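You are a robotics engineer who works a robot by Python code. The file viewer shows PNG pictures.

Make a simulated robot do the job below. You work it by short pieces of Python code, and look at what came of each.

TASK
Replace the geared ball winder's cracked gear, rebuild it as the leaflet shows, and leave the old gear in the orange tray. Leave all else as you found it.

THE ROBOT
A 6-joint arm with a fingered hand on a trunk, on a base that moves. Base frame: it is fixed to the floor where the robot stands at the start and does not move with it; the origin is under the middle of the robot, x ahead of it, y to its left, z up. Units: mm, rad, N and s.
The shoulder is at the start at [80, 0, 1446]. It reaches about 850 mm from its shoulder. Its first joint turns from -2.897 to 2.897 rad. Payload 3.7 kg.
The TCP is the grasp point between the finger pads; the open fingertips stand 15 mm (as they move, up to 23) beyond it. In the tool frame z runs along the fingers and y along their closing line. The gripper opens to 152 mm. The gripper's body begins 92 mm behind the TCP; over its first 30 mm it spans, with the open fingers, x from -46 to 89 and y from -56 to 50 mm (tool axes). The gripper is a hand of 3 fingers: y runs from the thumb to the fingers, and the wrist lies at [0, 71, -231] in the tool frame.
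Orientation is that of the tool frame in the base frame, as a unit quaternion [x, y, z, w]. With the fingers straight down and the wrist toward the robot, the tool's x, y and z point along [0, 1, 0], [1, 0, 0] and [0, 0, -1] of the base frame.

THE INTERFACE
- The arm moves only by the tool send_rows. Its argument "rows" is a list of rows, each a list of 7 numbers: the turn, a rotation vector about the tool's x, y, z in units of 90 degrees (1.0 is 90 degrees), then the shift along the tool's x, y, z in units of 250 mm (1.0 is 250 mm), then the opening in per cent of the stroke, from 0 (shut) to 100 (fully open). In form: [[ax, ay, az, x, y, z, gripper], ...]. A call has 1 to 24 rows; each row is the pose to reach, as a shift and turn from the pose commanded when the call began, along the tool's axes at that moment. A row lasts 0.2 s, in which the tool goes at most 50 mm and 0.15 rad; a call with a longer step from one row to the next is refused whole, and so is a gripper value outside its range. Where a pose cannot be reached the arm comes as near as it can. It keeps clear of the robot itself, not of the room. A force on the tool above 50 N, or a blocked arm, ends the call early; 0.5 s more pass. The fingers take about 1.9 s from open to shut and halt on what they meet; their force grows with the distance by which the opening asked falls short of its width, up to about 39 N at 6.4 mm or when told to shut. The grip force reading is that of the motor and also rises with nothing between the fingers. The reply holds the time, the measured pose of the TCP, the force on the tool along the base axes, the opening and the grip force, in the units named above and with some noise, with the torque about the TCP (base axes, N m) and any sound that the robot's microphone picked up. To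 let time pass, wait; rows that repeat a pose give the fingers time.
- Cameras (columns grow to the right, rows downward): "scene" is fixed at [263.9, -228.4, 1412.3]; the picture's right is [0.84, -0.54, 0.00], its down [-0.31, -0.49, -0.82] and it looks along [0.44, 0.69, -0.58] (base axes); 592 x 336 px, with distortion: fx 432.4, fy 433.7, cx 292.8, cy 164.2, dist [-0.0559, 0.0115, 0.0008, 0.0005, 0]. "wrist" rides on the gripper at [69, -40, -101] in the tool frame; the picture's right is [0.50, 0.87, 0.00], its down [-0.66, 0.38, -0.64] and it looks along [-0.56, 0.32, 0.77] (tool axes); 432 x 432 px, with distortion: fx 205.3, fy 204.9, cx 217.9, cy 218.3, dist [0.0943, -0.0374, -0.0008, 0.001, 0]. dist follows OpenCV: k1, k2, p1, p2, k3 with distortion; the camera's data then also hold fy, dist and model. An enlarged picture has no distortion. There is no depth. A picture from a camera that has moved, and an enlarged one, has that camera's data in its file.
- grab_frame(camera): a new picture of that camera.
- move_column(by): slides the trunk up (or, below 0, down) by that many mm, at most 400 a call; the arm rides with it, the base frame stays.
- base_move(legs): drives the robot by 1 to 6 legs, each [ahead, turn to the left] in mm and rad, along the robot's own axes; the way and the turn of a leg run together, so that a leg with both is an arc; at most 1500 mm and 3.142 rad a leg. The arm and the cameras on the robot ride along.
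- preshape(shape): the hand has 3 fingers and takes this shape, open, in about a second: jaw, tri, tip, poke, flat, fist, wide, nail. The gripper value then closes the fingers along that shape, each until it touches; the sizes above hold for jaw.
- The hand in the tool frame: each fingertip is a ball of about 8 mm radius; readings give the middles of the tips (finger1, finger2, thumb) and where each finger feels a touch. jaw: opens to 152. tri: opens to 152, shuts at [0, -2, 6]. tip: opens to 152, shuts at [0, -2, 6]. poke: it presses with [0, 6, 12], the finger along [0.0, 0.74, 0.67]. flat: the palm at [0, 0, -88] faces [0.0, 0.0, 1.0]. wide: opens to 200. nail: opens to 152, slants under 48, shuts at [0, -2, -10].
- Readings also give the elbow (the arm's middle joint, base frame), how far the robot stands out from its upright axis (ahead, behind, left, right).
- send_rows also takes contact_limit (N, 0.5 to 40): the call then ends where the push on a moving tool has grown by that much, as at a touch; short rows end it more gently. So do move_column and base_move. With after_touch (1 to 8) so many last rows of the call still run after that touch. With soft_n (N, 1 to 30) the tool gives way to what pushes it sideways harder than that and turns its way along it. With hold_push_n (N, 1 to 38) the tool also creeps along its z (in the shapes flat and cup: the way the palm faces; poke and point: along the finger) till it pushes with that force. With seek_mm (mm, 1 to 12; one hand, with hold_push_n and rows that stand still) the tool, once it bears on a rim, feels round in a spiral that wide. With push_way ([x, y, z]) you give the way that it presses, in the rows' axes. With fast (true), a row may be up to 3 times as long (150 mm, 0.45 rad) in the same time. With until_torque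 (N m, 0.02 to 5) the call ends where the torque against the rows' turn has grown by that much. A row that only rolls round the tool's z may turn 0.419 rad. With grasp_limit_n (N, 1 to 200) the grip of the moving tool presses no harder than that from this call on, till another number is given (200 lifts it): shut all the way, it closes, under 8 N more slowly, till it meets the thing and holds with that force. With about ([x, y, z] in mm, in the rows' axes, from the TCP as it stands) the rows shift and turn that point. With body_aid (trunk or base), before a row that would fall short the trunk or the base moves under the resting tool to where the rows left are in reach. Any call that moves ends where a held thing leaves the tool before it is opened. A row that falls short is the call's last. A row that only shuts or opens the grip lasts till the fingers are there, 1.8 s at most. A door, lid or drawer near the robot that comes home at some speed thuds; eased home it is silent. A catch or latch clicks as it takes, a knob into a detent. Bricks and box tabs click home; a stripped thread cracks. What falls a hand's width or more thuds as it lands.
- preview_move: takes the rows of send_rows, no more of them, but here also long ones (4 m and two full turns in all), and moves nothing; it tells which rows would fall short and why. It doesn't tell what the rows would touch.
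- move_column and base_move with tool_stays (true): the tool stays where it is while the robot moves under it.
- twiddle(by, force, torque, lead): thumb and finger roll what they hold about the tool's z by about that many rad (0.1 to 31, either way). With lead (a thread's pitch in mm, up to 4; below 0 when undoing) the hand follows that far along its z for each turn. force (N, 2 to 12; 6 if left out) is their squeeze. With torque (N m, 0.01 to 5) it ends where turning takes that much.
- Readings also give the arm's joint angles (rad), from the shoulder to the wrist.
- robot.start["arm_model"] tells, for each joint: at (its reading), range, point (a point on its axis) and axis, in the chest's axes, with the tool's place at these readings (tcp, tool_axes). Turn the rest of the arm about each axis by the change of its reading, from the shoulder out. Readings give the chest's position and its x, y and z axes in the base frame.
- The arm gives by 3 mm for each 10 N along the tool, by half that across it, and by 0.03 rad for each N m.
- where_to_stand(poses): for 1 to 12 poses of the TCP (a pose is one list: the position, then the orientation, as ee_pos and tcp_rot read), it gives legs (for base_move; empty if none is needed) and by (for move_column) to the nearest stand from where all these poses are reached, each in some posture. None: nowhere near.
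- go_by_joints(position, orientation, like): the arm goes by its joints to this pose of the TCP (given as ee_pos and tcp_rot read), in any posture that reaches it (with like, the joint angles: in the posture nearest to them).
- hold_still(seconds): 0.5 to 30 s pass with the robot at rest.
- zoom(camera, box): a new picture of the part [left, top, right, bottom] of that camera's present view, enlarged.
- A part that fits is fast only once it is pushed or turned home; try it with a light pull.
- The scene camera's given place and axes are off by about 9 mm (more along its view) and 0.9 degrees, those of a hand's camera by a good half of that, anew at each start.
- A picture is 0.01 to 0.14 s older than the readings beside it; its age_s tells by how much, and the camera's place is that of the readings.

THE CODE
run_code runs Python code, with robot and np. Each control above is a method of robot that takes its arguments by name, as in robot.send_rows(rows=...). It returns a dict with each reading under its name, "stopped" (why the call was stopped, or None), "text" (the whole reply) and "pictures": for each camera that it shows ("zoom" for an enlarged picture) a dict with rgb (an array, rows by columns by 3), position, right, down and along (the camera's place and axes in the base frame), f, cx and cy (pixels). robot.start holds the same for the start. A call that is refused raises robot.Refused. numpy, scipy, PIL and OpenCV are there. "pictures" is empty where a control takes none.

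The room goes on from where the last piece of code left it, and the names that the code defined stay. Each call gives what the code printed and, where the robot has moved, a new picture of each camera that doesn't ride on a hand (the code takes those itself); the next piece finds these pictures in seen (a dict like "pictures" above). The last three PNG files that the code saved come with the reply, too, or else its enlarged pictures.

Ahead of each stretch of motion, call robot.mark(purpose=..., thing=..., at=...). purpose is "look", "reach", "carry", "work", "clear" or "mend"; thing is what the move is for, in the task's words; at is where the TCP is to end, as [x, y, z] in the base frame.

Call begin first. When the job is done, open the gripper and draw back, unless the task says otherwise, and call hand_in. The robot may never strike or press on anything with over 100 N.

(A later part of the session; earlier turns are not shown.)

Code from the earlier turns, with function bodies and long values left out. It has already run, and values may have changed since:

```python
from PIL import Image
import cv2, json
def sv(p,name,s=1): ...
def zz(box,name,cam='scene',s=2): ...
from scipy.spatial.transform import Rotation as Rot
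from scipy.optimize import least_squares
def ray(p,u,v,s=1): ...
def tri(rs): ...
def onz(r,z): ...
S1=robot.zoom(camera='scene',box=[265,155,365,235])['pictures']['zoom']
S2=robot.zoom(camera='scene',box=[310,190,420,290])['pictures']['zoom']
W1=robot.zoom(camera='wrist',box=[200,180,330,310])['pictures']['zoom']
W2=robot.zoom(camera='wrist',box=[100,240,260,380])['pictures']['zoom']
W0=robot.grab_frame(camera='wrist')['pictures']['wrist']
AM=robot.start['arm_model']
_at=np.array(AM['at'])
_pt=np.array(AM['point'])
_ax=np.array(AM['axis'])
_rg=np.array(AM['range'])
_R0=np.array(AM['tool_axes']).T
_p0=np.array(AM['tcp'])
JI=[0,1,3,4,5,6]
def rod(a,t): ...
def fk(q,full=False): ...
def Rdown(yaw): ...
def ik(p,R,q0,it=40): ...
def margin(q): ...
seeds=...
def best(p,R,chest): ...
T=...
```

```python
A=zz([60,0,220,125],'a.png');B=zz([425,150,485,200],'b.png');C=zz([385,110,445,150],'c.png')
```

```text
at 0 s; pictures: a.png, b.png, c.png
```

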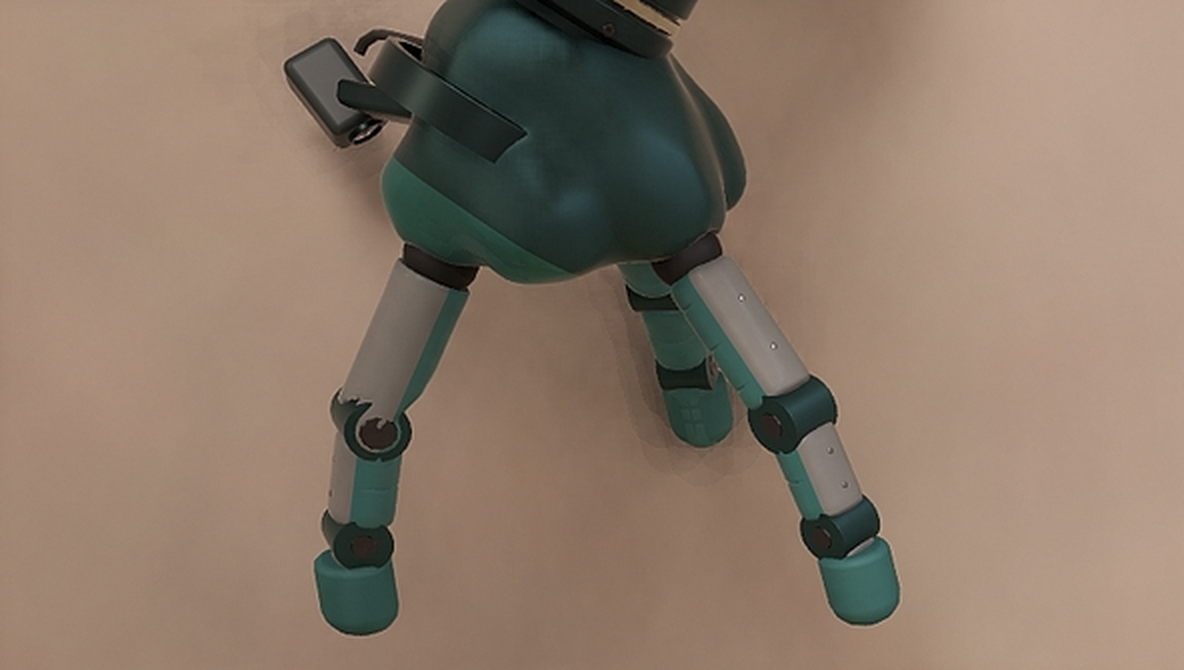

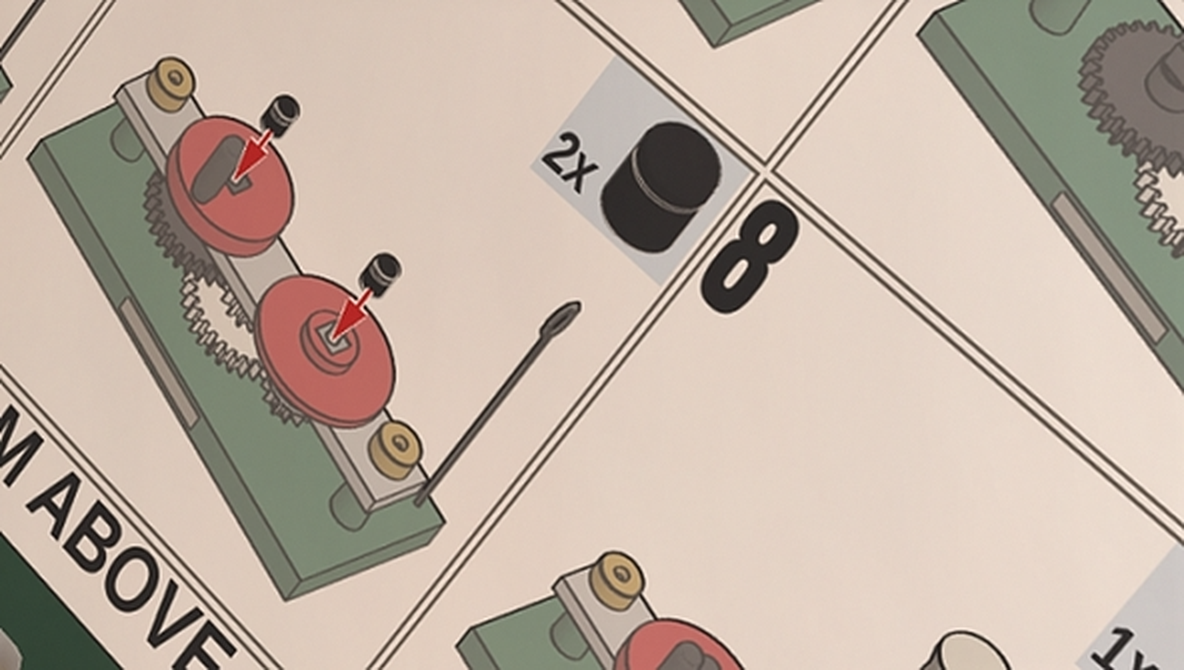

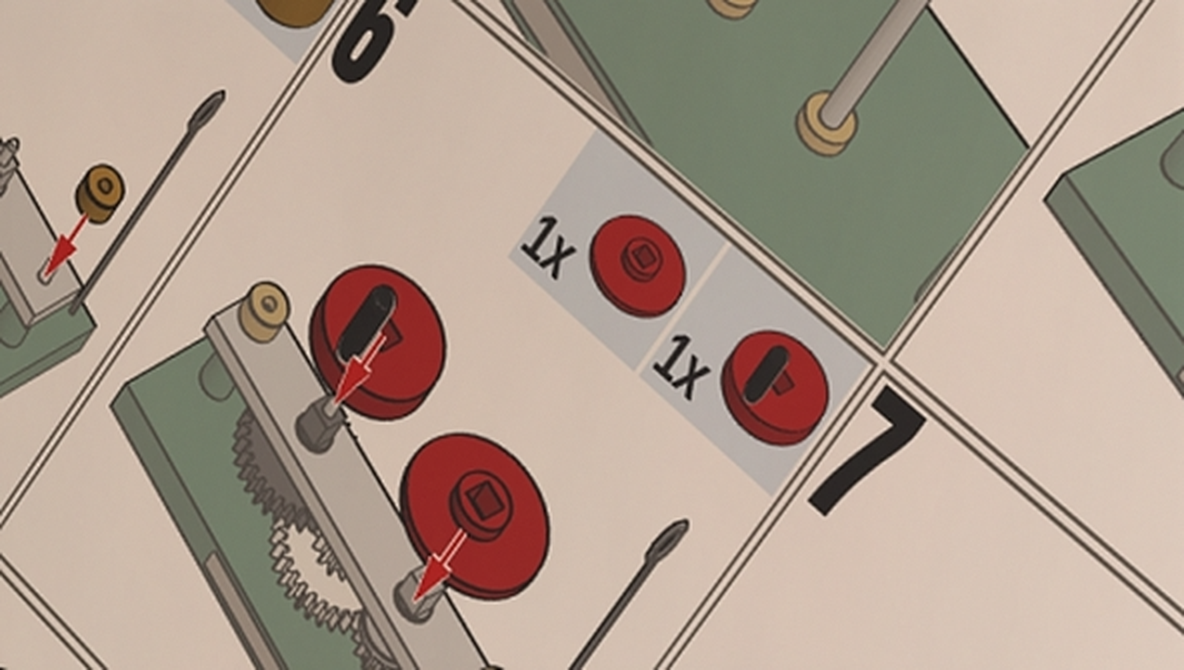

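```python
from scipy.interpolate import PchipInterpolator
from scipy.spatial.transform import Slerp
class St: pass
st=St(); st.p=np.array(robot.start['ee_pos'],float); st.R=Rdown(0); st.g=100.; st.last=robot.start
def pose(r): return np.array(r['ee_pos'],float),Rot.from_quat(r['tcp_rot']).as_matrix()
def yawof(R): return np.degrees(np.arctan2(R[1,1],R[0,1]))
def row(p,R,g): return [*map(float,Rot.from_matrix(st.R.T@R).as_rotvec()/(np.pi/2)),*map(float,st.R.T@(np.array(p,float)-st.p)/250),float(np.clip(g,0,100))]
def pct(w): return w/152*100
def show(r):
    p,R=pose(r)
    print('t',r.get('time'),'p',p,'yaw %.1f'%yawof(R),'tilt',np.degrees(R[:2,2]),'F',r.get('wrist_force'),'T',r.get('ft_torque'),'w',r.get('grip_width'),'gf',r.get('gripper_force'),'stop:',r.get('stopped'))
def plan(wps,v=40,w=0.13,ease=True,blend=25):
    # wps: (pos, yaw or R or None, opening % or None); corners are rounded
    P=[st.p];Rs=[st.R];G=[st.g]
    for p,y,g in wps:
        P.append(np.array(p,float));Rs.append(Rs[-1] if y is None else (Rdown(y) if np.isscalar(y) else y));G.append(G[-1] if g is None else g)
    P=np.array(P);rr=Rot.from_matrix(np.array(Rs))
    d=[max(np.linalg.norm(P[i+1]-P[i])/v,(rr[i].inv()*rr[i+1]).magnitude()/w,1e-3) for i in range(len(P)-1)]
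    s=np.r_[0,np.cumsum(d)];L=s[-1]
    n=int(np.ceil(L+(1.0 if ease and L>1 else 0)))
    n=max(n,1)
    wt=np.ones(n)
    if ease and n>2: wt[0]=wt[-1]=0.5
    ss=np.minimum(np.cumsum(wt)/wt.sum()*L,L)
    sl=Slerp(s,rr);out=[]
    for t in ss:
        h=min(blend/v,t,L-t); tt=np.linspace(t-h,t+h,9)
        p=np.array([np.interp(tt,s,P[:,k]).mean() for k in range(3)])
        out.append((p,sl(min(t,L)).as_matrix(),float(np.interp(t,s,G))))
    return out
def sync(r):
    st.p,st.R=pose(r)
def run(pl,quiet=False,**kw):
    r=None
    for i in range(0,len(pl),24):
        ch=pl[i:i+24]
        r=robot.send_rows(rows=[row(*c) for c in ch],**kw); st.last=r
        st.p,st.R,st.g=np.array(ch[-1][0],float),ch[-1][1],ch[-1][2]
        if r['stopped'] or any(k in kw for k in('hold_push_n','soft_n')) or np.linalg.norm(pose(r)[0]-st.p)>6:
            sync(r)
            if r['stopped']: break
    if not quiet: show(r)
    return r
def prev(pl):
    print(robot.preview_move(rows=[row(*c) for c in pl[:24]])['text'])
pl=plan([((430,350,1105),-30,None),((520,200,1130),-120,55)])
print(len(pl));prev(pl)
r=robot.grab_frame(camera='wrist');print(r.keys());print(r['text'])
```

```text
18
would fall short: row 1, 2, 3, 4, 5, 6, 7, 8, 9, 10, 11, 12, 13, 14, 15, 16, 17, 18 (row 1: joint 5 at its end (1 is at the shoulder); short by 10.0 mm and 0.052 rad; another posture of the arm reaches the last pose; with body_aid the robot looks for a place from which the rows are in reach)
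fingertips at the last pose, as now bent (base frame): [[563.0, 127.0, 1124.0], [436.0, 200.0, 1124.0], [562.0, 273.0, 1124.0]]
dict_keys(['stopped', 'text', 'taken', 'pictures'])
taken
at 0 s; pictures: scene
```

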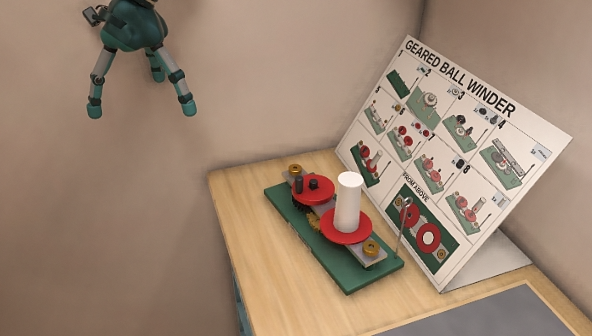

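```python
def chest(): return np.array(st.last['chest position'],float),np.array(st.last['chest axes'],float).T
def qnow(): return np.array(st.last['joint angles'],float)
def iksol(p,R,q0=None):
    c,C=chest(); return ik(C.T@(np.array(p,float)-c),C.T@R,qnow() if q0 is None else q0)
c,C=chest()
qg=best((540,180,1140),Rdown(-120),c);print(qg,margin(qg))
q0=qnow();q0[5]=-2.005
nw=np.array([.25,.968,0])
HP=np.array([[73,42,6],[-73,42,6],[0,-84,6],[80,-48,-110],[0,71,-231.]])
pl=[]
n=16
for k in range(1,n+1):
    t=k/n; s=t; s1=min(1,t*1.0)
    q=q0+(qg-q0)*(0.5-0.5*np.cos(np.pi*t))*0.3+(qg-q0)*t*0.7
    p,R=fk(q);p=p+c
    pl.append((p,R,100-45*t))
    print(p,'yaw %.0f'%yawof(R),np.degrees(R[:2,2]),((HP@R.T+p)@nw).round(), '%.3f'%(Rot.from_matrix((pl[-2][1] if k>1 else st.R).T@R).magnitude()))
```

```text
[-0.27  0.67  0.    1.73  0.48 -1.83  2.63] 0.1753301234145881
[ 425.5   431.85 1091.6 ] yaw -5 [ 1.98 -0.92] [603. 459. 511. 597. 537.] 0.102
[ 444.57  420.23 1091.88] yaw -11 [ 3.66 -2.23] [593. 447. 513. 598. 527.] 0.111
[ 463.81  406.2  1092.79] yaw -18 [ 5.13 -3.72] [579. 434. 514. 596. 514.] 0.122
[ 482.46  389.79 1094.35] yaw -25 [ 6.25 -5.33] [561. 418. 513. 592. 499.] 0.133
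[ 499.75  371.22 1096.57] yaw -33 [ 6.94 -6.94] [539. 401. 511. 585. 482.] 0.142
[ 514.99  350.93 1099.37] yaw -42 [ 7.14 -8.42] [513. 384. 506. 573. 462.] 0.150
[ 527.66  329.51 1102.67] yaw -51 [ 6.84 -9.62] [484. 367. 499. 558. 440.] 0.155
[ 537.46  307.65 1106.35] yaw -60 [  6.13 -10.4 ] [453. 351. 490. 538. 417.] 0.158
[ 544.35  286.09 1110.3 ] yaw -69 [  5.1  -10.64] [421. 336. 479. 515. 393.] 0.158
[ 548.52  265.48 1114.44] yaw -78 [  3.92 -10.31] [389. 323. 467. 489. 368.] 0.155
[ 550.32  246.35 1118.69] yaw -87 [ 2.74 -9.4 ] [358. 313. 454. 462. 343.] 0.150
[ 550.21  229.05 1123.02] yaw -95 [ 1.7 -8. ] [330. 305. 440. 434. 320.] 0.143
[ 548.69  213.79 1127.37] yaw -102 [ 0.87 -6.23] [305. 298. 427. 407. 297.] 0.134
[ 546.23  200.59 1131.7 ] yaw -109 [ 0.32 -4.21] [283. 294. 414. 380. 276.] 0.123
[ 543.22  189.38 1135.93] yaw -115 [ 0.04 -2.09] [265. 291. 402. 356. 257.] 0.111
[ 540.  180. 1140.] yaw -120 [ 0. -0.] [249. 288. 390. 334. 241.] 0.099
at 0 s; pictures: none, as the robot has not moved
```

```python
pl=[];n=18
for k in range(1,n+1):
    t=k/n; s=(0.5-0.5*np.cos(np.pi*t))*0.3+t*0.7
    q=q0+(qg-q0)*s; q[0]=q0[0]+(qg[0]-q0[0])*(1-(1-s)**1.5)
    p,R=fk(q);p=p+c
    pl.append((p,R,100-45*t))
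pl[-1]=(np.array([540,180,1140.]),Rdown(-120),55)
print([round(Rot.from_matrix((pl[k-1][1] if k else st.R).T@pl[k][1]).magnitude(),3) for k in range(n)])
t=robot.preview_move(rows=[row(*c_) for c_ in pl])['text'];print(t)
PICS={}
def snap(name,boxes=(),s=2):
    w=robot.grab_frame(camera='wrist')['pictures']['wrist']; w['tcp']=pose(st.last); w['tips']=st.last.get('fingertips'); PICS[name]=w
    return w
def zoomw(name,box,save=None,s=2):
    z=robot.zoom(camera='wrist',box=[int(b) for b in box])['pictures']['zoom']; z['tcp']=pose(st.last); PICS[name]=z
    if save: sv(z,save,s)
    return z
W1['tcp']=W2['tcp']=W0['tcp']=pose(robot.start)
if 'would fall short' not in t:
    robot.mark(purpose='reach',thing='spool',at=[610,180,1070])
    r=run(pl); print(r['text'])
    sv(snap('v1'),'a.png',2)
```

```text
[0.101, 0.107, 0.117, 0.126, 0.133, 0.138, 0.142, 0.144, 0.144, 0.141, 0.137, 0.131, 0.123, 0.114, 0.104, 0.093, 0.082, 0.07]
every row is in reach
fingertips at the last pose, as now bent (base frame): [[583.0, 107.0, 1134.0], [456.0, 180.0, 1134.0], [582.0, 253.0, 1134.0]]
t 4.0 p [ 540.4  180.7 1139.4] yaw -119.9 tilt [0.2 0.3] F [1.1, -0.3, 0.3] T [-0.04, -0.01, -0.03] w 84.2 gf 0.1 stop: None
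time: 4.0
ee_pos: [540.4, 180.7, 1139.4]
tcp_rot: [0.966, -0.258, 0.001, -0.003]
wrist_force: [1.1, -0.3, 0.3]
ft_torque: [-0.04, -0.01, -0.03]
grip_width: 84.2
gripper_force: 0.1
shape: jaw
fingertips: [[43.6, 24.8, 6.3], [-43.4, 25.0, 5.6], [0.0, -50.1, 6.3]]
joint angles: [-0.271, 0.668, 0.0, 1.737, 0.489, -1.829, 2.632]
elbow: [311.0, 67.0, 1200.3]
joints allow a turn about the tool's z of: [0.349, -0.524]
trunk travel left (down, up): [-806.0, 34.0]
robot x, y, heading: [2.5, 2.4, 0.001]
stands out: [650.0, 268.0, 304.0, 304.0]
chest position: [-0.8, 0.0, 1446.0]
chest axes: [[1.0, 0.0, 0.0002], [0.0, 1.0, 0.0], [-0.0002, 0.0, 1.0]]
at 4 s; pictures: scene, a.png
```

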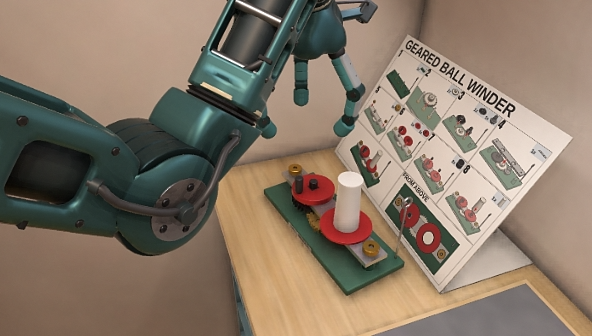

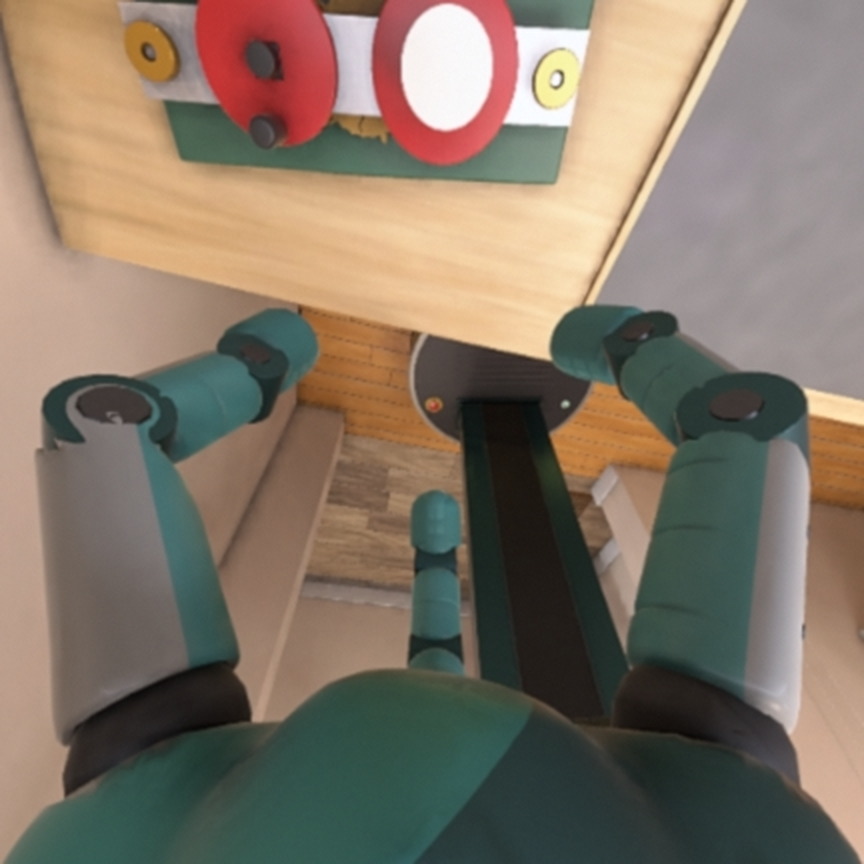

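```python
zoomw('v1a',[40,0,180,100],'a.png');zoomw('v1b',[170,0,310,100],'b.png')
r=robot.base_move(legs=[[70,0]]); st.last=r; show(r)
print(r['robot x, y, heading'],r['chest position'],r['chest axes'])
sv(snap('v2'),'c.png',2)
zoomw('v2a',[30,20,180,170]);zoomw('v2b',[170,20,320,170]);zoomw('v2c',[260,0,432,200])
```

```text
t 5.7 p [ 611.3  180.9 1138.1] yaw -119.8 tilt [-0.08  0.14] F [0.0, -0.1, -0.1] T [0.0, 0.0, -0.01] w 84.2 gf 0.0 stop: None
[67.9, 0.5, 0.001] [71.8, 1.3, 1444.7] [[1.0, 0.0, -0.0009], [0.0, 1.0, -0.0002], [0.0009, 0.0002, 1.0]]
at 6 s; pictures: scene, a.png, b.png, c.png
```

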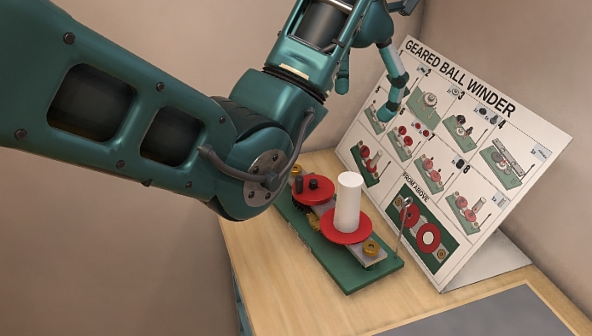

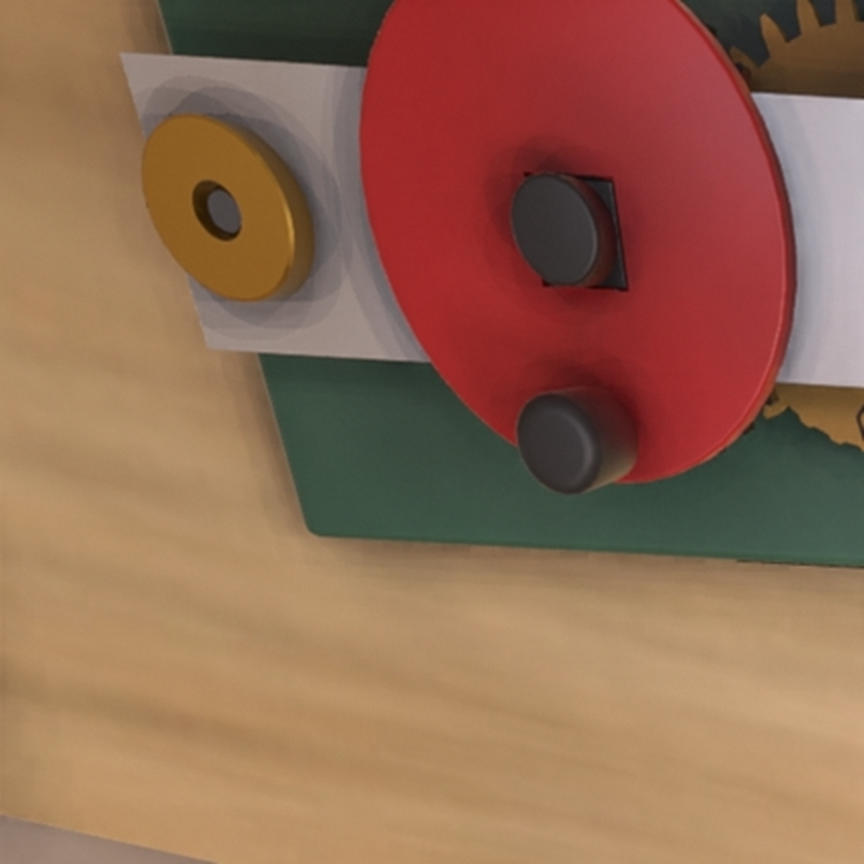

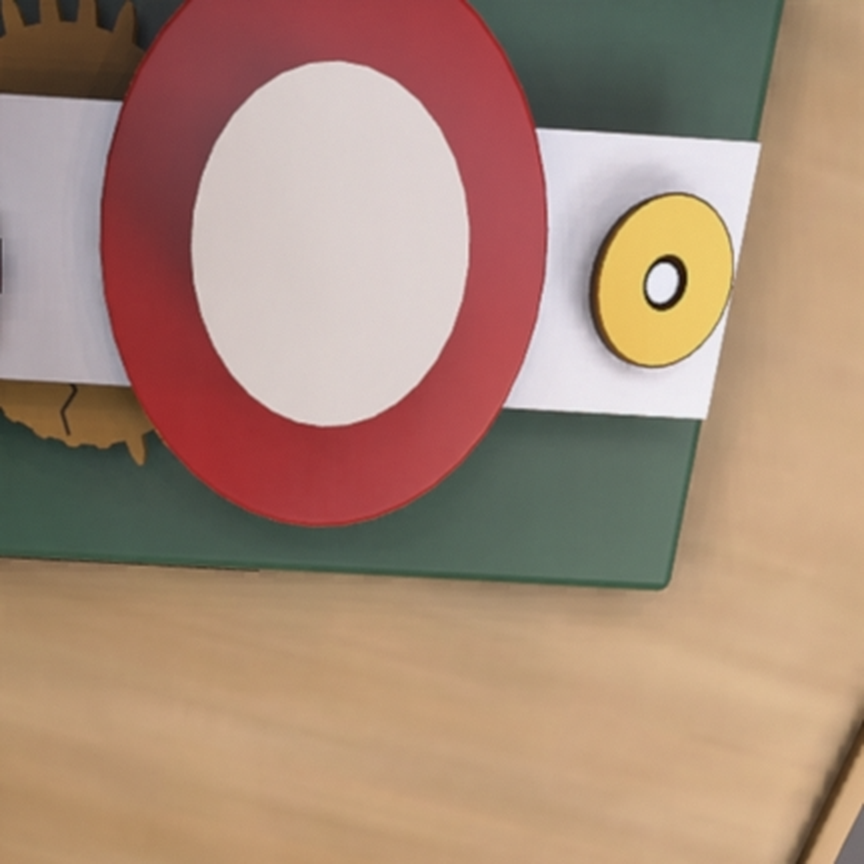

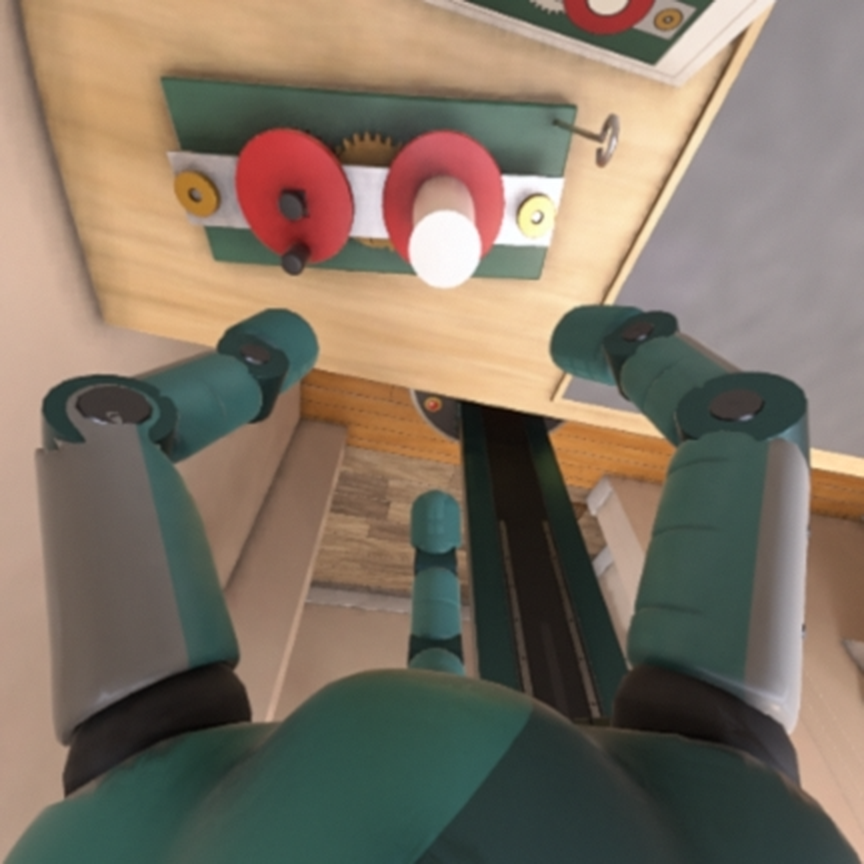

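```python
r=robot.move_column(by=-70); st.last=r; show(r); sync(r)
print(r['robot x, y, heading'],r['chest position'],r['chest axes'])
snap('v3')
zoomw('v3a',[20,20,180,180]);zoomw('v3b',[170,20,330,180]);zoomw('v3c',[260,0,432,200])
sv(PICS['v2a'],'a.png',2);sv(PICS['v2b'],'b.png',2);sv(PICS['v3'],'c.png',2)
```

```text
t 7.1 p [ 609.7  180.4 1070.2] yaw -119.8 tilt [0.06 0.22] F [-0.3, 0.0, -0.5] T [-0.02, 0.02, -0.03] w 84.2 gf 0.0 stop: None
[67.6, 0.5, 0.001] [70.1, -0.6, 1378.1] [[1.0, 0.0001, 0.0004], [-0.0001, 1.0, -0.0001], [-0.0004, 0.0001, 1.0]]
at 7 s; pictures: scene, a.png, b.png, c.png
```

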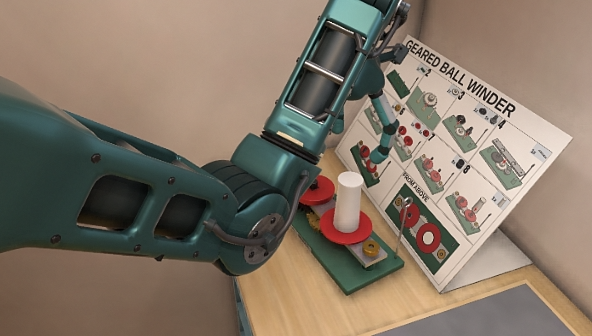

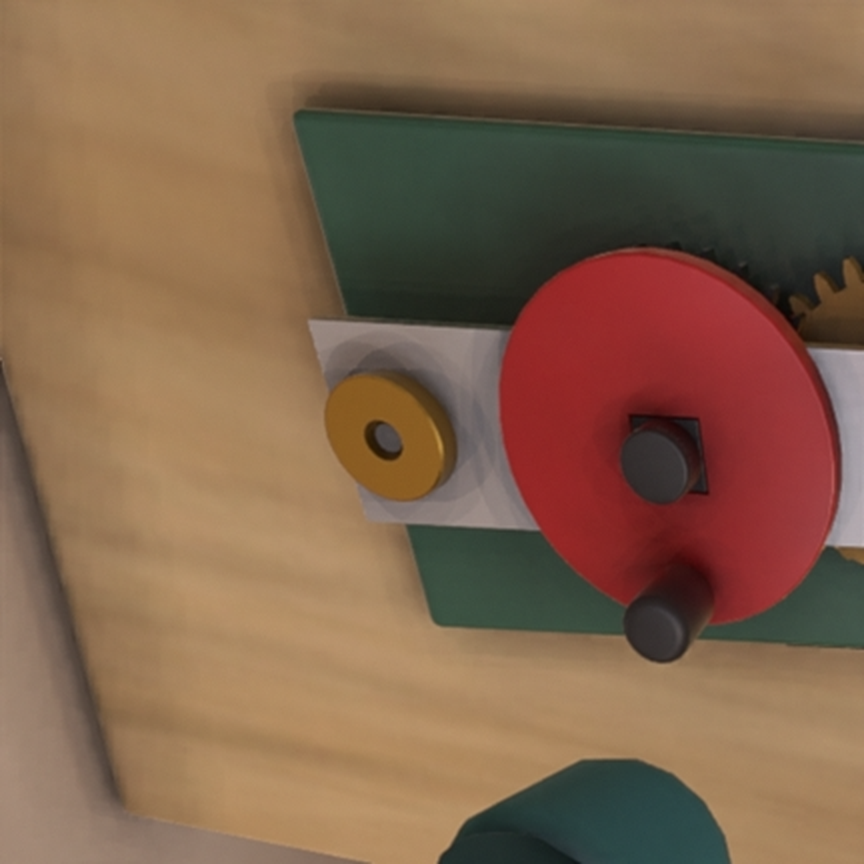

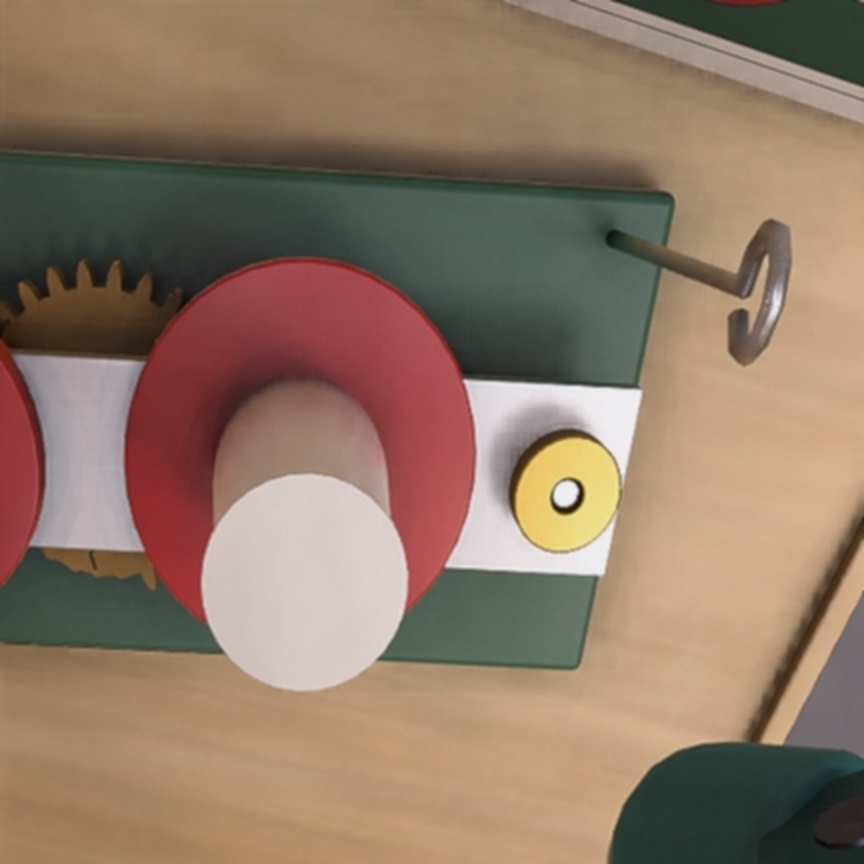

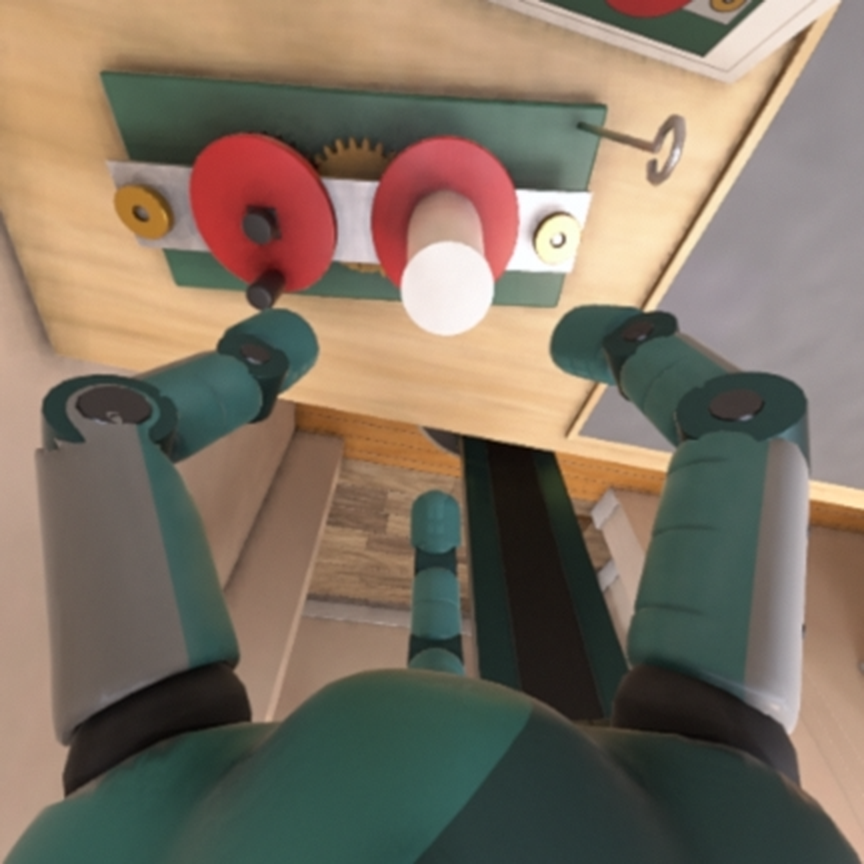

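```python
sv(PICS['v3a'],'a.png',2);sv(PICS['v3b'],'b.png',2);sv(PICS['v3c'],'c.png',2)
for k,p in PICS.items():
    t,R=p['tcp']; print(k,p['f'],p['cx'],p['cy'],R.T@(p['position']-t),(R.T@p['right']*100),(R.T@p['along']*100))
```

```text
v1 205.3 217.9 218.3 [ 68.49 -39.66 -99.83] [50.12 86.54 -0.07] [-55.76  32.37  76.43]
v1a 664.8 548.5 693.6 [ 68.49 -39.66 -99.83] [50.12 86.54 -0.07] [-55.76  32.37  76.43]
v1b 656.3 149.0 684.7 [ 68.49 -39.66 -99.83] [50.12 86.54 -0.07] [-55.76  32.37  76.43]
v2 205.3 217.9 218.3 [  69.28  -40.53 -100.91] [50.13 86.53 -0.17] [-55.55  32.33  76.62]
v2a 620.5 540.9 569.7 [  69.28  -40.53 -100.91] [50.13 86.53 -0.17] [-55.55  32.33  76.62]
v2b 603.3 139.4 561.7 [  69.28  -40.53 -100.91] [50.13 86.53 -0.17] [-55.55  32.33  76.62]
v2c 459.9 -47.9 470.3 [  69.28  -40.53 -100.91] [50.13 86.53 -0.17] [-55.55  32.33  76.62]
v3 205.3 217.9 218.3 [  68.05  -41.95 -100.41] [50.07 86.56 -0.17] [-55.58  32.29  76.6 ]
v3a 582.3 534.2 534.7 [  68.05  -41.95 -100.41] [50.07 86.56 -0.17] [-55.58  32.29  76.6 ]
v3b 566.3 131.1 526.8 [  68.05  -41.95 -100.41] [50.07 86.56 -0.17] [-55.58  32.29  76.6 ]
v3c 459.9 -47.9 470.3 [  68.05  -41.95 -100.41] [50.07 86.56 -0.17] [-55.58  32.29  76.6 ]
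at 7 s; pictures: a.png, b.png, c.png
```

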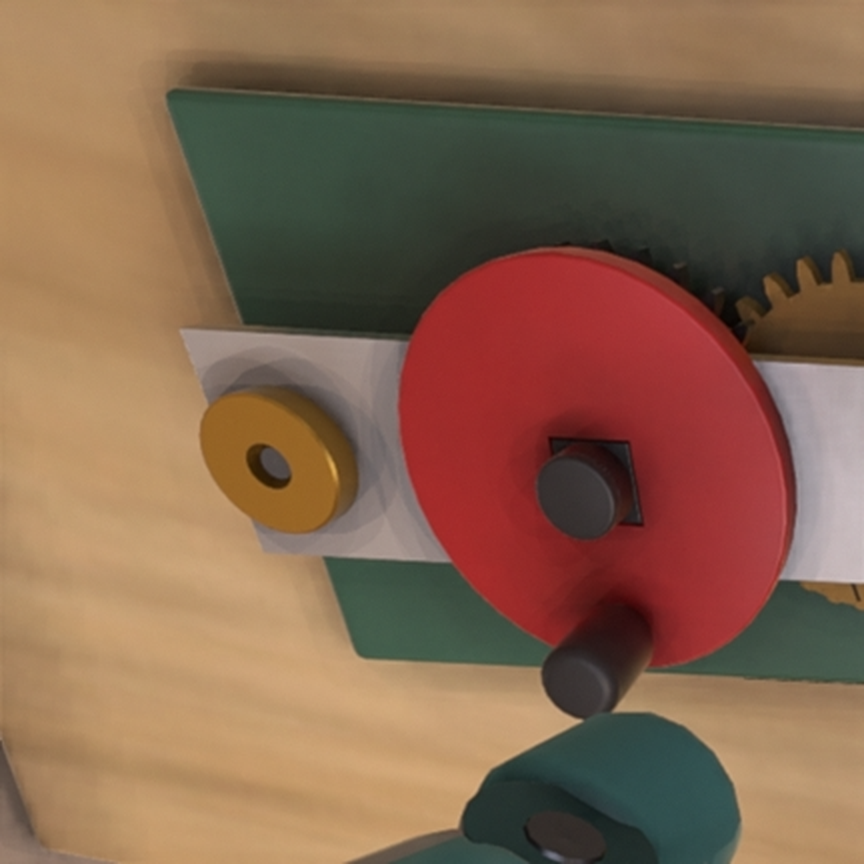

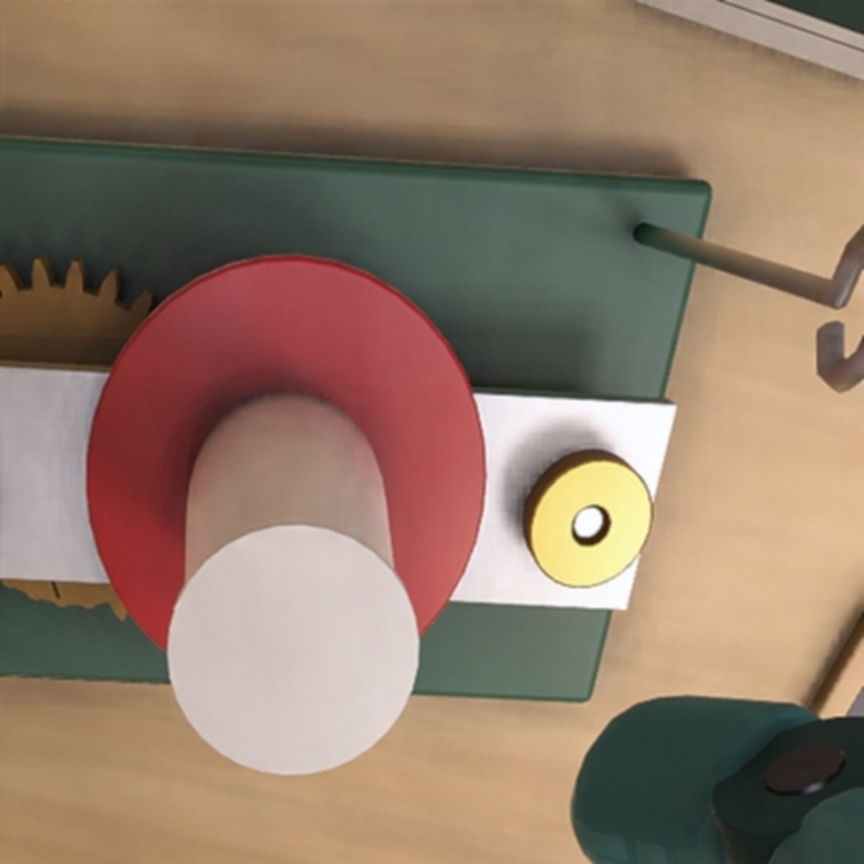

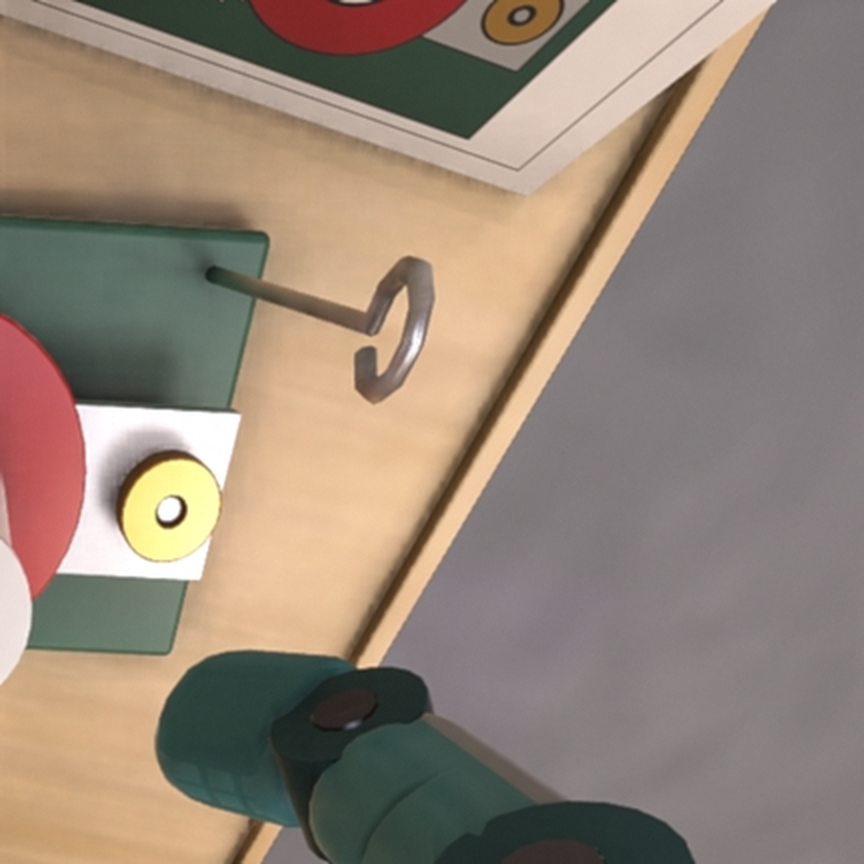

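```python
for k in('v1','v2','v3'): print(k,PICS[k]['position'],PICS[k]['along']*100,PICS[k]['tcp'][0])
print(robot.grab_frame(camera='wrist')['pictures']['wrist']['position'],robot.grab_frame(camera='wrist')['pictures']['wrist']['position'])
PICS['W1']=W1;PICS['W2']=W2;PICS['S1']=S1;PICS['S2']=S2
OBS={
'nutL':[('W1',655,361),('v1a',217,210),('v2a',384,440),('v3a',269,466),('S1',425,104)],
'nutR':[('v1b',665,283),('v2b',567,496),('v3b',591,525),('S2',630,372)],
'cap':[('W1',503,519),('v1a',556,231),('v2a',654,464),('v3a',578,495),('S1',579,217)],
'spool':[('W2',795,472),('v1b',330,243),('v2b',305,581),('v3b',293,647),('S1',890,202)],
'brFL':[('W1',630,262),('v1a',207,349),('v2a',367,521),('v3a',265,553),('S1',311,145)],
'brBL':[('W1',735,322),('v1a',120,53),('v2a',308,319),('v3a',179,329)],
'brFR':[('v1b',707,419),('v2b',604,575),('v3b',626,609),('S2',594,498)],
'brBR':[('v1b',760,143),('v2b',641,390),('v3b',676,405),('S2',739,427)],
'sq1':[('v1a',613,177),('v2a',699,418),('v3a',630,441),('S1',628,274),('W1',497,467)][:4],
'sq2':[('v1a',628,291),('v2a',709,493),('v3a',643,525),('S1',566,298),('W1',462,495)],
'sq3':[('v1a',524,172),('v2a',629,415),('v3a',549,437),('W1',531,484)],
'guidefoot':[('v2b',612,238),('v3b',641,233),('S2',794,457)],
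}
def camframe(p): return np.column_stack([p['right'],p['down'],p['along']])
CAL={'w':np.zeros(6),'s':np.zeros(6)}
def isw(p): return 'tcp' in p
def cam(p,x=None):
    if x is None: x=CAL['w' if isw(p) else 's']
    M=camframe(p); U,_,V=np.linalg.svd(M);M=U@V
    return np.array(p['position'])+M@x[:3],M@Rot.from_rotvec(x[3:]/1000).as_matrix()
def proj(p,P,s=2,x=None):
    o,M=cam(p,x); c=(np.atleast_2d(P)-o)@M; a=c[:,:2]/c[:,2:]
    if 'dist' in p:
        k1,k2,p1,p2,_=p['dist'];r2=(a**2).sum(1);X,Y=a.T;f=1+k1*r2+k2*r2*r2
        a=np.c_[X*f+2*p1*X*Y+p2*(r2+2*X*X),Y*f+p1*(r2+2*Y*Y)+2*p2*X*Y]
    uv=np.c_[a[:,0]*p['f']+p['cx'],a[:,1]*p.get('fy',p['f'])+p['cy']]
    uv=(uv+0.5)*s-0.5
    return uv[0] if np.ndim(P)==1 else uv
def cray(p,u,v,s=2):
    o,M=cam(p); q=dict(p);q['position']=o;q['right'],q['down'],q['along']=M.T
    return ray(q,u,v,s)
def bundle(OBS,verbose=True,extra=None):
    names=list(OBS);P0=[tri([cray(PICS[k],u,v) for k,u,v in OBS[n]])[0] for n in names]
    def f(x):
        e=[x[:3]/3,x[3:6]/6,x[6:9]/6,x[9:12]/10]
        for i,n in enumerate(names):
            for k,u,v in OBS[n]:
                p=PICS[k]; e.append((proj(p,x[12+3*i:15+3*i],2,x[:6] if isw(p) else x[6:12])-[u,v])/1.5)
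        if extra: e.append(extra(x))
        return np.concatenate(e)
    s=least_squares(f,np.r_[CAL['w'],CAL['s'],np.ravel(P0)],loss='soft_l1')
    x=s.x;CAL['w']=x[:6];CAL['s']=x[6:12]
    sd=np.sqrt(np.diag(np.linalg.inv(s.jac.T@s.jac)))
    print('w',x[:6],sd[:6],'s',x[6:12],sd[6:12])
    out={}
    for i,n in enumerate(names):
        out[n]=x[12+3*i:15+3*i]
        if verbose: print(n,out[n],sd[12+3*i:15+3*i],[(k,*(proj(PICS[k],out[n])-[u,v]).round(1).tolist()) for k,u,v in OBS[n]])
    return out
PT=bundle(OBS)
```

```text
v1 [ 619.2  180.4 1239.5] [-64.21   0.15 -76.65] [ 540.4  180.7 1139.4]
v2 [ 691.7  181.4 1238.9] [-64.38  -0.26 -76.53] [ 611.3  180.9 1138.1]
v3 [ 689.5  182.6 1170.7] [-64.2   -0.11 -76.67] [ 609.7  180.4 1070.2]
[ 689.5  182.6 1170.7] [ 689.5  182.6 1170.7]
w [  5.58   3.06  -0.46  15.43 -15.12  -3.7 ] [1.26 2.51 2.64 1.94 3.22 1.64] s [-3.17 13.39 -0.89  2.8  -4.56  1.58] [2.86 4.95 3.05 5.34 3.34 4.51]
nutL [632.28 348.57 907.19] [0.71 0.59 3.54] [('W1', 1.6, 0.5), ('v1a', 0.2, 0.3), ('v2a', -1.7, -1.1), ('v3a', 0.9, 1.2), ('S1', 0.2, 0.6)]
nutR [620.16 108.59 903.51] [0.92 0.62 3.6 ] [('v1b', 0.0, 0.1), ('v2b', -1.3, -1.4), ('v3b', 1.3, 0.7), ('S2', -0.3, 0.0)]
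cap [628.97 281.15 917.45] [0.72 0.56 3.53] [('W1', -1.9, 1.1), ('v1a', -0.6, -2.2), ('v2a', -0.5, -0.3), ('v3a', -0.2, 2.0), ('S1', -0.4, 3.6)]
spool [624.02 174.99 991.84] [0.93 0.74 3.47] [('W2', -9.1, 2.8), ('v1b', -0.8, 0.1), ('v2b', -1.9, -5.4), ('v3b', 1.7, 0.4), ('S1', -0.3, 0.4)]
brFL [611.34 366.28 893.76] [0.67 0.56 3.58] [('W1', 1.2, -1.2), ('v1a', 2.9, -0.3), ('v2a', -0.1, -0.6), ('v3a', 0.4, 1.3), ('S1', 0.0, -3.0)]
brBL [655.08 364.74 893.33] [0.73 0.64 3.57] [('W1', 6.9, 0.2), ('v1a', 0.3, 0.1), ('v2a', -1.5, -0.5), ('v3a', 2.2, 0.8)]
brFR [597.4   92.69 888.54] [0.91 0.59 3.62] [('v1b', -0.2, 0.5), ('v2b', -1.7, -1.0), ('v3b', 1.9, 0.2), ('S2', 0.1, -0.1)]
brBR [641.21  90.77 888.71] [0.95 0.66 3.65] [('v1b', -0.2, 1.3), ('v2b', -1.6, -1.4), ('v3b', 1.0, 0.1), ('S2', 1.0, -0.3)]
sq1 [636.67 272.37 905.03] [0.74 0.61 3.55] [('v1a', 0.1, 0.4), ('v2a', -1.2, -1.5), ('v3a', 0.5, 0.8), ('S1', 0.5, -0.0)]
sq2 [620.36 273.24 904.99] [0.71 0.57 3.52] [('v1a', 0.1, -1.3), ('v2a', -1.6, -0.7), ('v3a', 1.6, 1.1), ('S1', -0.4, -0.9), ('W1', -6.8, -0.9)]
sq3 [637.45 288.94 905.23] [0.74 0.58 3.53] [('v1a', 0.3, 0.4), ('v2a', -1.5, -2.1), ('v3a', 0.6, 0.8), ('W1', 0.2, 0.2)]
guidefoot [670.07  96.46 856.  ] [0.92 0.7  3.74] [('v2b', -1.4, -0.1), ('v3b', 1.1, 0.0), ('S2', -0.0, 0.1)]
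at 7 s; pictures: none, as the robot has not moved
```

```python
VIEW={'W1':'v0','W2':'v0'}
def vid(k): return VIEW.get(k,k.rstrip('abcdefgh') if k[0]!='S' else None)
def camv(p,x,d):
    o,M=cam(p,x); return o+d[:3],Rot.from_rotvec(d[3:]/1000).as_matrix()@M
def projc(p,oM,P,s=2):
    o,M=oM; c=(np.atleast_2d(P)-o)@M; a=c[:,:2]/c[:,2:]
    if 'dist' in p:
        k1,k2,p1,p2,_=p['dist'];r2=(a**2).sum(1);X,Y=a.T;f=1+k1*r2+k2*r2*r2
        a=np.c_[X*f+2*p1*X*Y+p2*(r2+2*X*X),Y*f+p1*(r2+2*Y*Y)+2*p2*X*Y]
    uv=np.c_[a[:,0]*p['f']+p['cx'],a[:,1]*p.get('fy',p['f'])+p['cy']]
    uv=(uv+0.5)*s-0.5
    return uv[0] if np.ndim(P)==1 else uv
DV={}
def bundle2(OBS,level,verbose=True):
    names=list(OBS);P0=[tri([cray(PICS[k],u,v) for k,u,v in OBS[n]])[0] for n in names]
    views=sorted({vid(k) for n in names for k,_,_ in OBS[n] if isw(PICS[k])}); o=12+6*len(views)
    def cm(k,x):
        p=PICS[k]
        if not isw(p): return cam(p,x[6:12])
        j=views.index(vid(k)); return camv(p,x[:6],x[12+6*j:18+6*j])
    def f(x):
        e=[x[:3]/3,x[3:6]/7,x[6:9]/7,x[9:12]/10,(x[12:o].reshape(-1,6)/[.9,.9,.9,2,2,2]).ravel()]
        cs={}
        for i,n in enumerate(names):
            for k,u,v in OBS[n]:
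                if k not in cs: cs[k]=cm(k,x)
                e.append((projc(PICS[k],cs[k],x[o+3*i:o+3+3*i])-[u,v])/1.0)
        for g in level:
            z=np.array([x[o+3*names.index(n)+2] for n in g]); e.append((z-z.mean())/0.1)
        return np.concatenate(e)
    s=least_squares(f,np.r_[CAL['w'],CAL['s'],np.zeros(o-12),np.ravel(P0)],loss='soft_l1',x_scale='jac')
    x=s.x;CAL['w']=x[:6];CAL['s']=x[6:12]
    sd=np.sqrt(np.diag(np.linalg.inv(s.jac.T@s.jac)))
    print('w',x[:6],sd[:6],'s',x[6:12],sd[6:12])
    for j,v in enumerate(views): DV[v]=x[12+6*j:18+6*j]; print(v,DV[v])
    out={}
    for i,n in enumerate(names):
        out[n]=x[o+3*i:o+3+3*i]
        if verbose: print(n,out[n],sd[o+3*i:o+3+3*i],[(k,*(projc(PICS[k],cm(k,x),out[n])-[u,v]).round(1).tolist()) for k,u,v in OBS[n]])
    return out
LEV=[['brFL','brBL','brFR','brBR'],['nutL','nutR'],['sq1','sq2','sq3']]
PT=bundle2(OBS,LEV)
```

```text
w [ 0.38 -1.53 -3.24  7.27 -2.05  2.71] [1.8  2.96 3.56 3.42 3.98 4.29] s [  0.46   2.17   5.95 -11.23  -6.3   -3.98] [3.77 4.39 5.7  3.94 5.15 4.86]
v0 [-0.13  0.07  0.15 -0.87  0.44  1.57]
v1 [ 0.02  0.22  0.14 -0.75 -1.41 -0.9 ]
v2 [ 0.69  0.36 -0.67  0.33  0.84 -0.57]
v3 [-0.56 -0.94  0.35 -0.42 -0.53 -0.13]
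nutL [634.83 348.32 905.59] [2.29 1.65 4.62] [('W1', -0.5, 0.8), ('v1a', -0.5, 0.3), ('v2a', -0.6, -0.0), ('v3a', -0.0, 0.0), ('S1', 0.5, 0.6)]
nutR [623.45 109.35 905.62] [2.31 1.87 4.62] [('v1b', 0.2, -0.4), ('v2b', 0.1, -0.1), ('v3b', -0.2, 0.2), ('S2', -0.5, 0.5)]
cap [631.8  281.25 916.72] [2.22 1.4  4.57] [('W1', 0.4, 0.3), ('v1a', -0.4, -2.3), ('v2a', 1.1, 0.9), ('v3a', -0.7, 0.9), ('S1', -0.1, 4.3)]
spool [627.59 176.64 992.51] [2.19 1.53 4.21] [('W2', 0.9, 0.2), ('v1b', -0.1, 0.5), ('v2b', -0.2, -2.1), ('v3b', 0.5, 0.4), ('S1', 0.0, 0.0)]
brFL [613.81 366.15 891.37] [2.16 1.68 4.71] [('W1', -0.8, -0.8), ('v1a', 1.9, -0.1), ('v2a', 0.5, -0.4), ('v3a', -0.8, -0.7), ('S1', -0.9, -1.5)]
brBL [657.39 364.25 891.36] [2.51 1.82 4.71] [('W1', 0.7, -0.1), ('v1a', -0.2, 0.1), ('v2a', -0.3, 0.4), ('v3a', 1.4, -0.4)]
brFR [600.78  93.28 891.34] [2.19 1.93 4.71] [('v1b', 0.1, 0.0), ('v2b', -0.3, 0.2), ('v3b', 0.6, -0.2), ('S2', -0.3, -0.4)]
brBR [644.36  91.51 891.34] [2.52 2.05 4.71] [('v1b', 0.1, 0.5), ('v2b', 0.0, -0.0), ('v3b', -0.3, -0.0), ('S2', 0.9, -0.5)]
sq1 [639.39 272.38 904.6 ] [2.29 1.42 4.63] [('v1a', -0.2, 0.4), ('v2a', 0.1, -0.2), ('v3a', -0.4, 0.1), ('S1', 0.7, 0.2)]
sq2 [623.16 273.22 904.59] [2.16 1.36 4.63] [('v1a', -0.1, -1.4), ('v2a', -0.3, 0.4), ('v3a', 0.7, 0.1), ('S1', -0.3, -0.7), ('W1', -4.4, -0.4)]
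sq3 [640.1  288.82 904.6 ] [2.3  1.45 4.63] [('v1a', 0.3, 0.5), ('v2a', -0.0, -0.7), ('v3a', -0.0, 0.1), ('W1', 0.6, 0.0)]
guidefoot [672.87  96.83 858.59] [2.78 2.11 4.94] [('v2b', 0.2, 0.6), ('v3b', -0.2, -0.5), ('S2', 0.1, -0.0)]
at 7 s; pictures: none, as the robot has not moved
```

```python
def draw(p,pts=(),circles=(),s=2,name='a.png',oM=None,lines=()):
    im=cv2.resize(p['rgb'],None,fx=s,fy=s,interpolation=cv2.INTER_CUBIC).copy()
    if oM is None: oM=cam(p)
    for P in pts:
        u,v=projc(p,oM,np.array(P,float),s); cv2.drawMarker(im,(int(round(u)),int(round(v))),(0,255,255),cv2.MARKER_CROSS,10,1)
    for C,r in circles:
        a=np.linspace(0,2*np.pi,61); uv=projc(p,oM,np.array(C)+r*np.c_[np.cos(a),np.sin(a),0*a],s)
        cv2.polylines(im,[np.round(uv*16).astype(np.int32)],False,(0,255,0),1,cv2.LINE_AA,4)
    for L in lines:
        uv=projc(p,oM,np.array(L,float),s); cv2.polylines(im,[np.round(uv*16).astype(np.int32)],False,(255,255,0),1,cv2.LINE_AA,4)
    Image.fromarray(im).save(name)
# nominal camera in the tool frame
CT=np.array([69.0,-40.0,-100.5]); 
_r=np.array([.5,.866,0]);_a=np.array([-.556,.322,.766]);_a-=_r*(_a@_r);_a/=np.linalg.norm(_a);MT=np.column_stack([_r,np.cross(_a,_r),_a])
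def camtool():
    x=CAL['w']; return CT+MT@x[:3],MT@Rot.from_rotvec(x[3:]/1000).as_matrix()
z=zoomw('v3d',[100,130,340,330])
tips=np.array(st.last['fingertips']);print(tips)
oM=camtool()
L=[]
for t in tips:
    d=t-oM[0];d/=np.linalg.norm(d);e1=np.cross(d,[0,0,1]);e1/=np.linalg.norm(e1);e2=np.cross(d,e1);a=np.linspace(0,2*np.pi,40)
    L.append(t+8*(np.outer(np.cos(a),e1)+np.outer(np.sin(a),e2)))
draw(z,pts=list(tips)+[[0,0,0]],oM=oM,lines=L)
C=PT['spool']
draw(PICS['v3b'],circles=[(C,20),([C[0],C[1],899],45),(PT['nutR'],14)],oM=camv(PICS['v3b'],CAL['w'],DV['v3']),name='b.png')
draw(S1,circles=[(C,20),([C[0],C[1],899],45),(PT['nutL'],14),(PT['cap'],7.5),([*PT['cap'][:2],904.6],40)],name='c.png')
```

```text
[[ 43.6  24.8   6.3]
 [-43.4  25.    5.6]
 [  0.  -50.1   6.3]]
at 7 s; pictures: a.png, b.png, c.png
```

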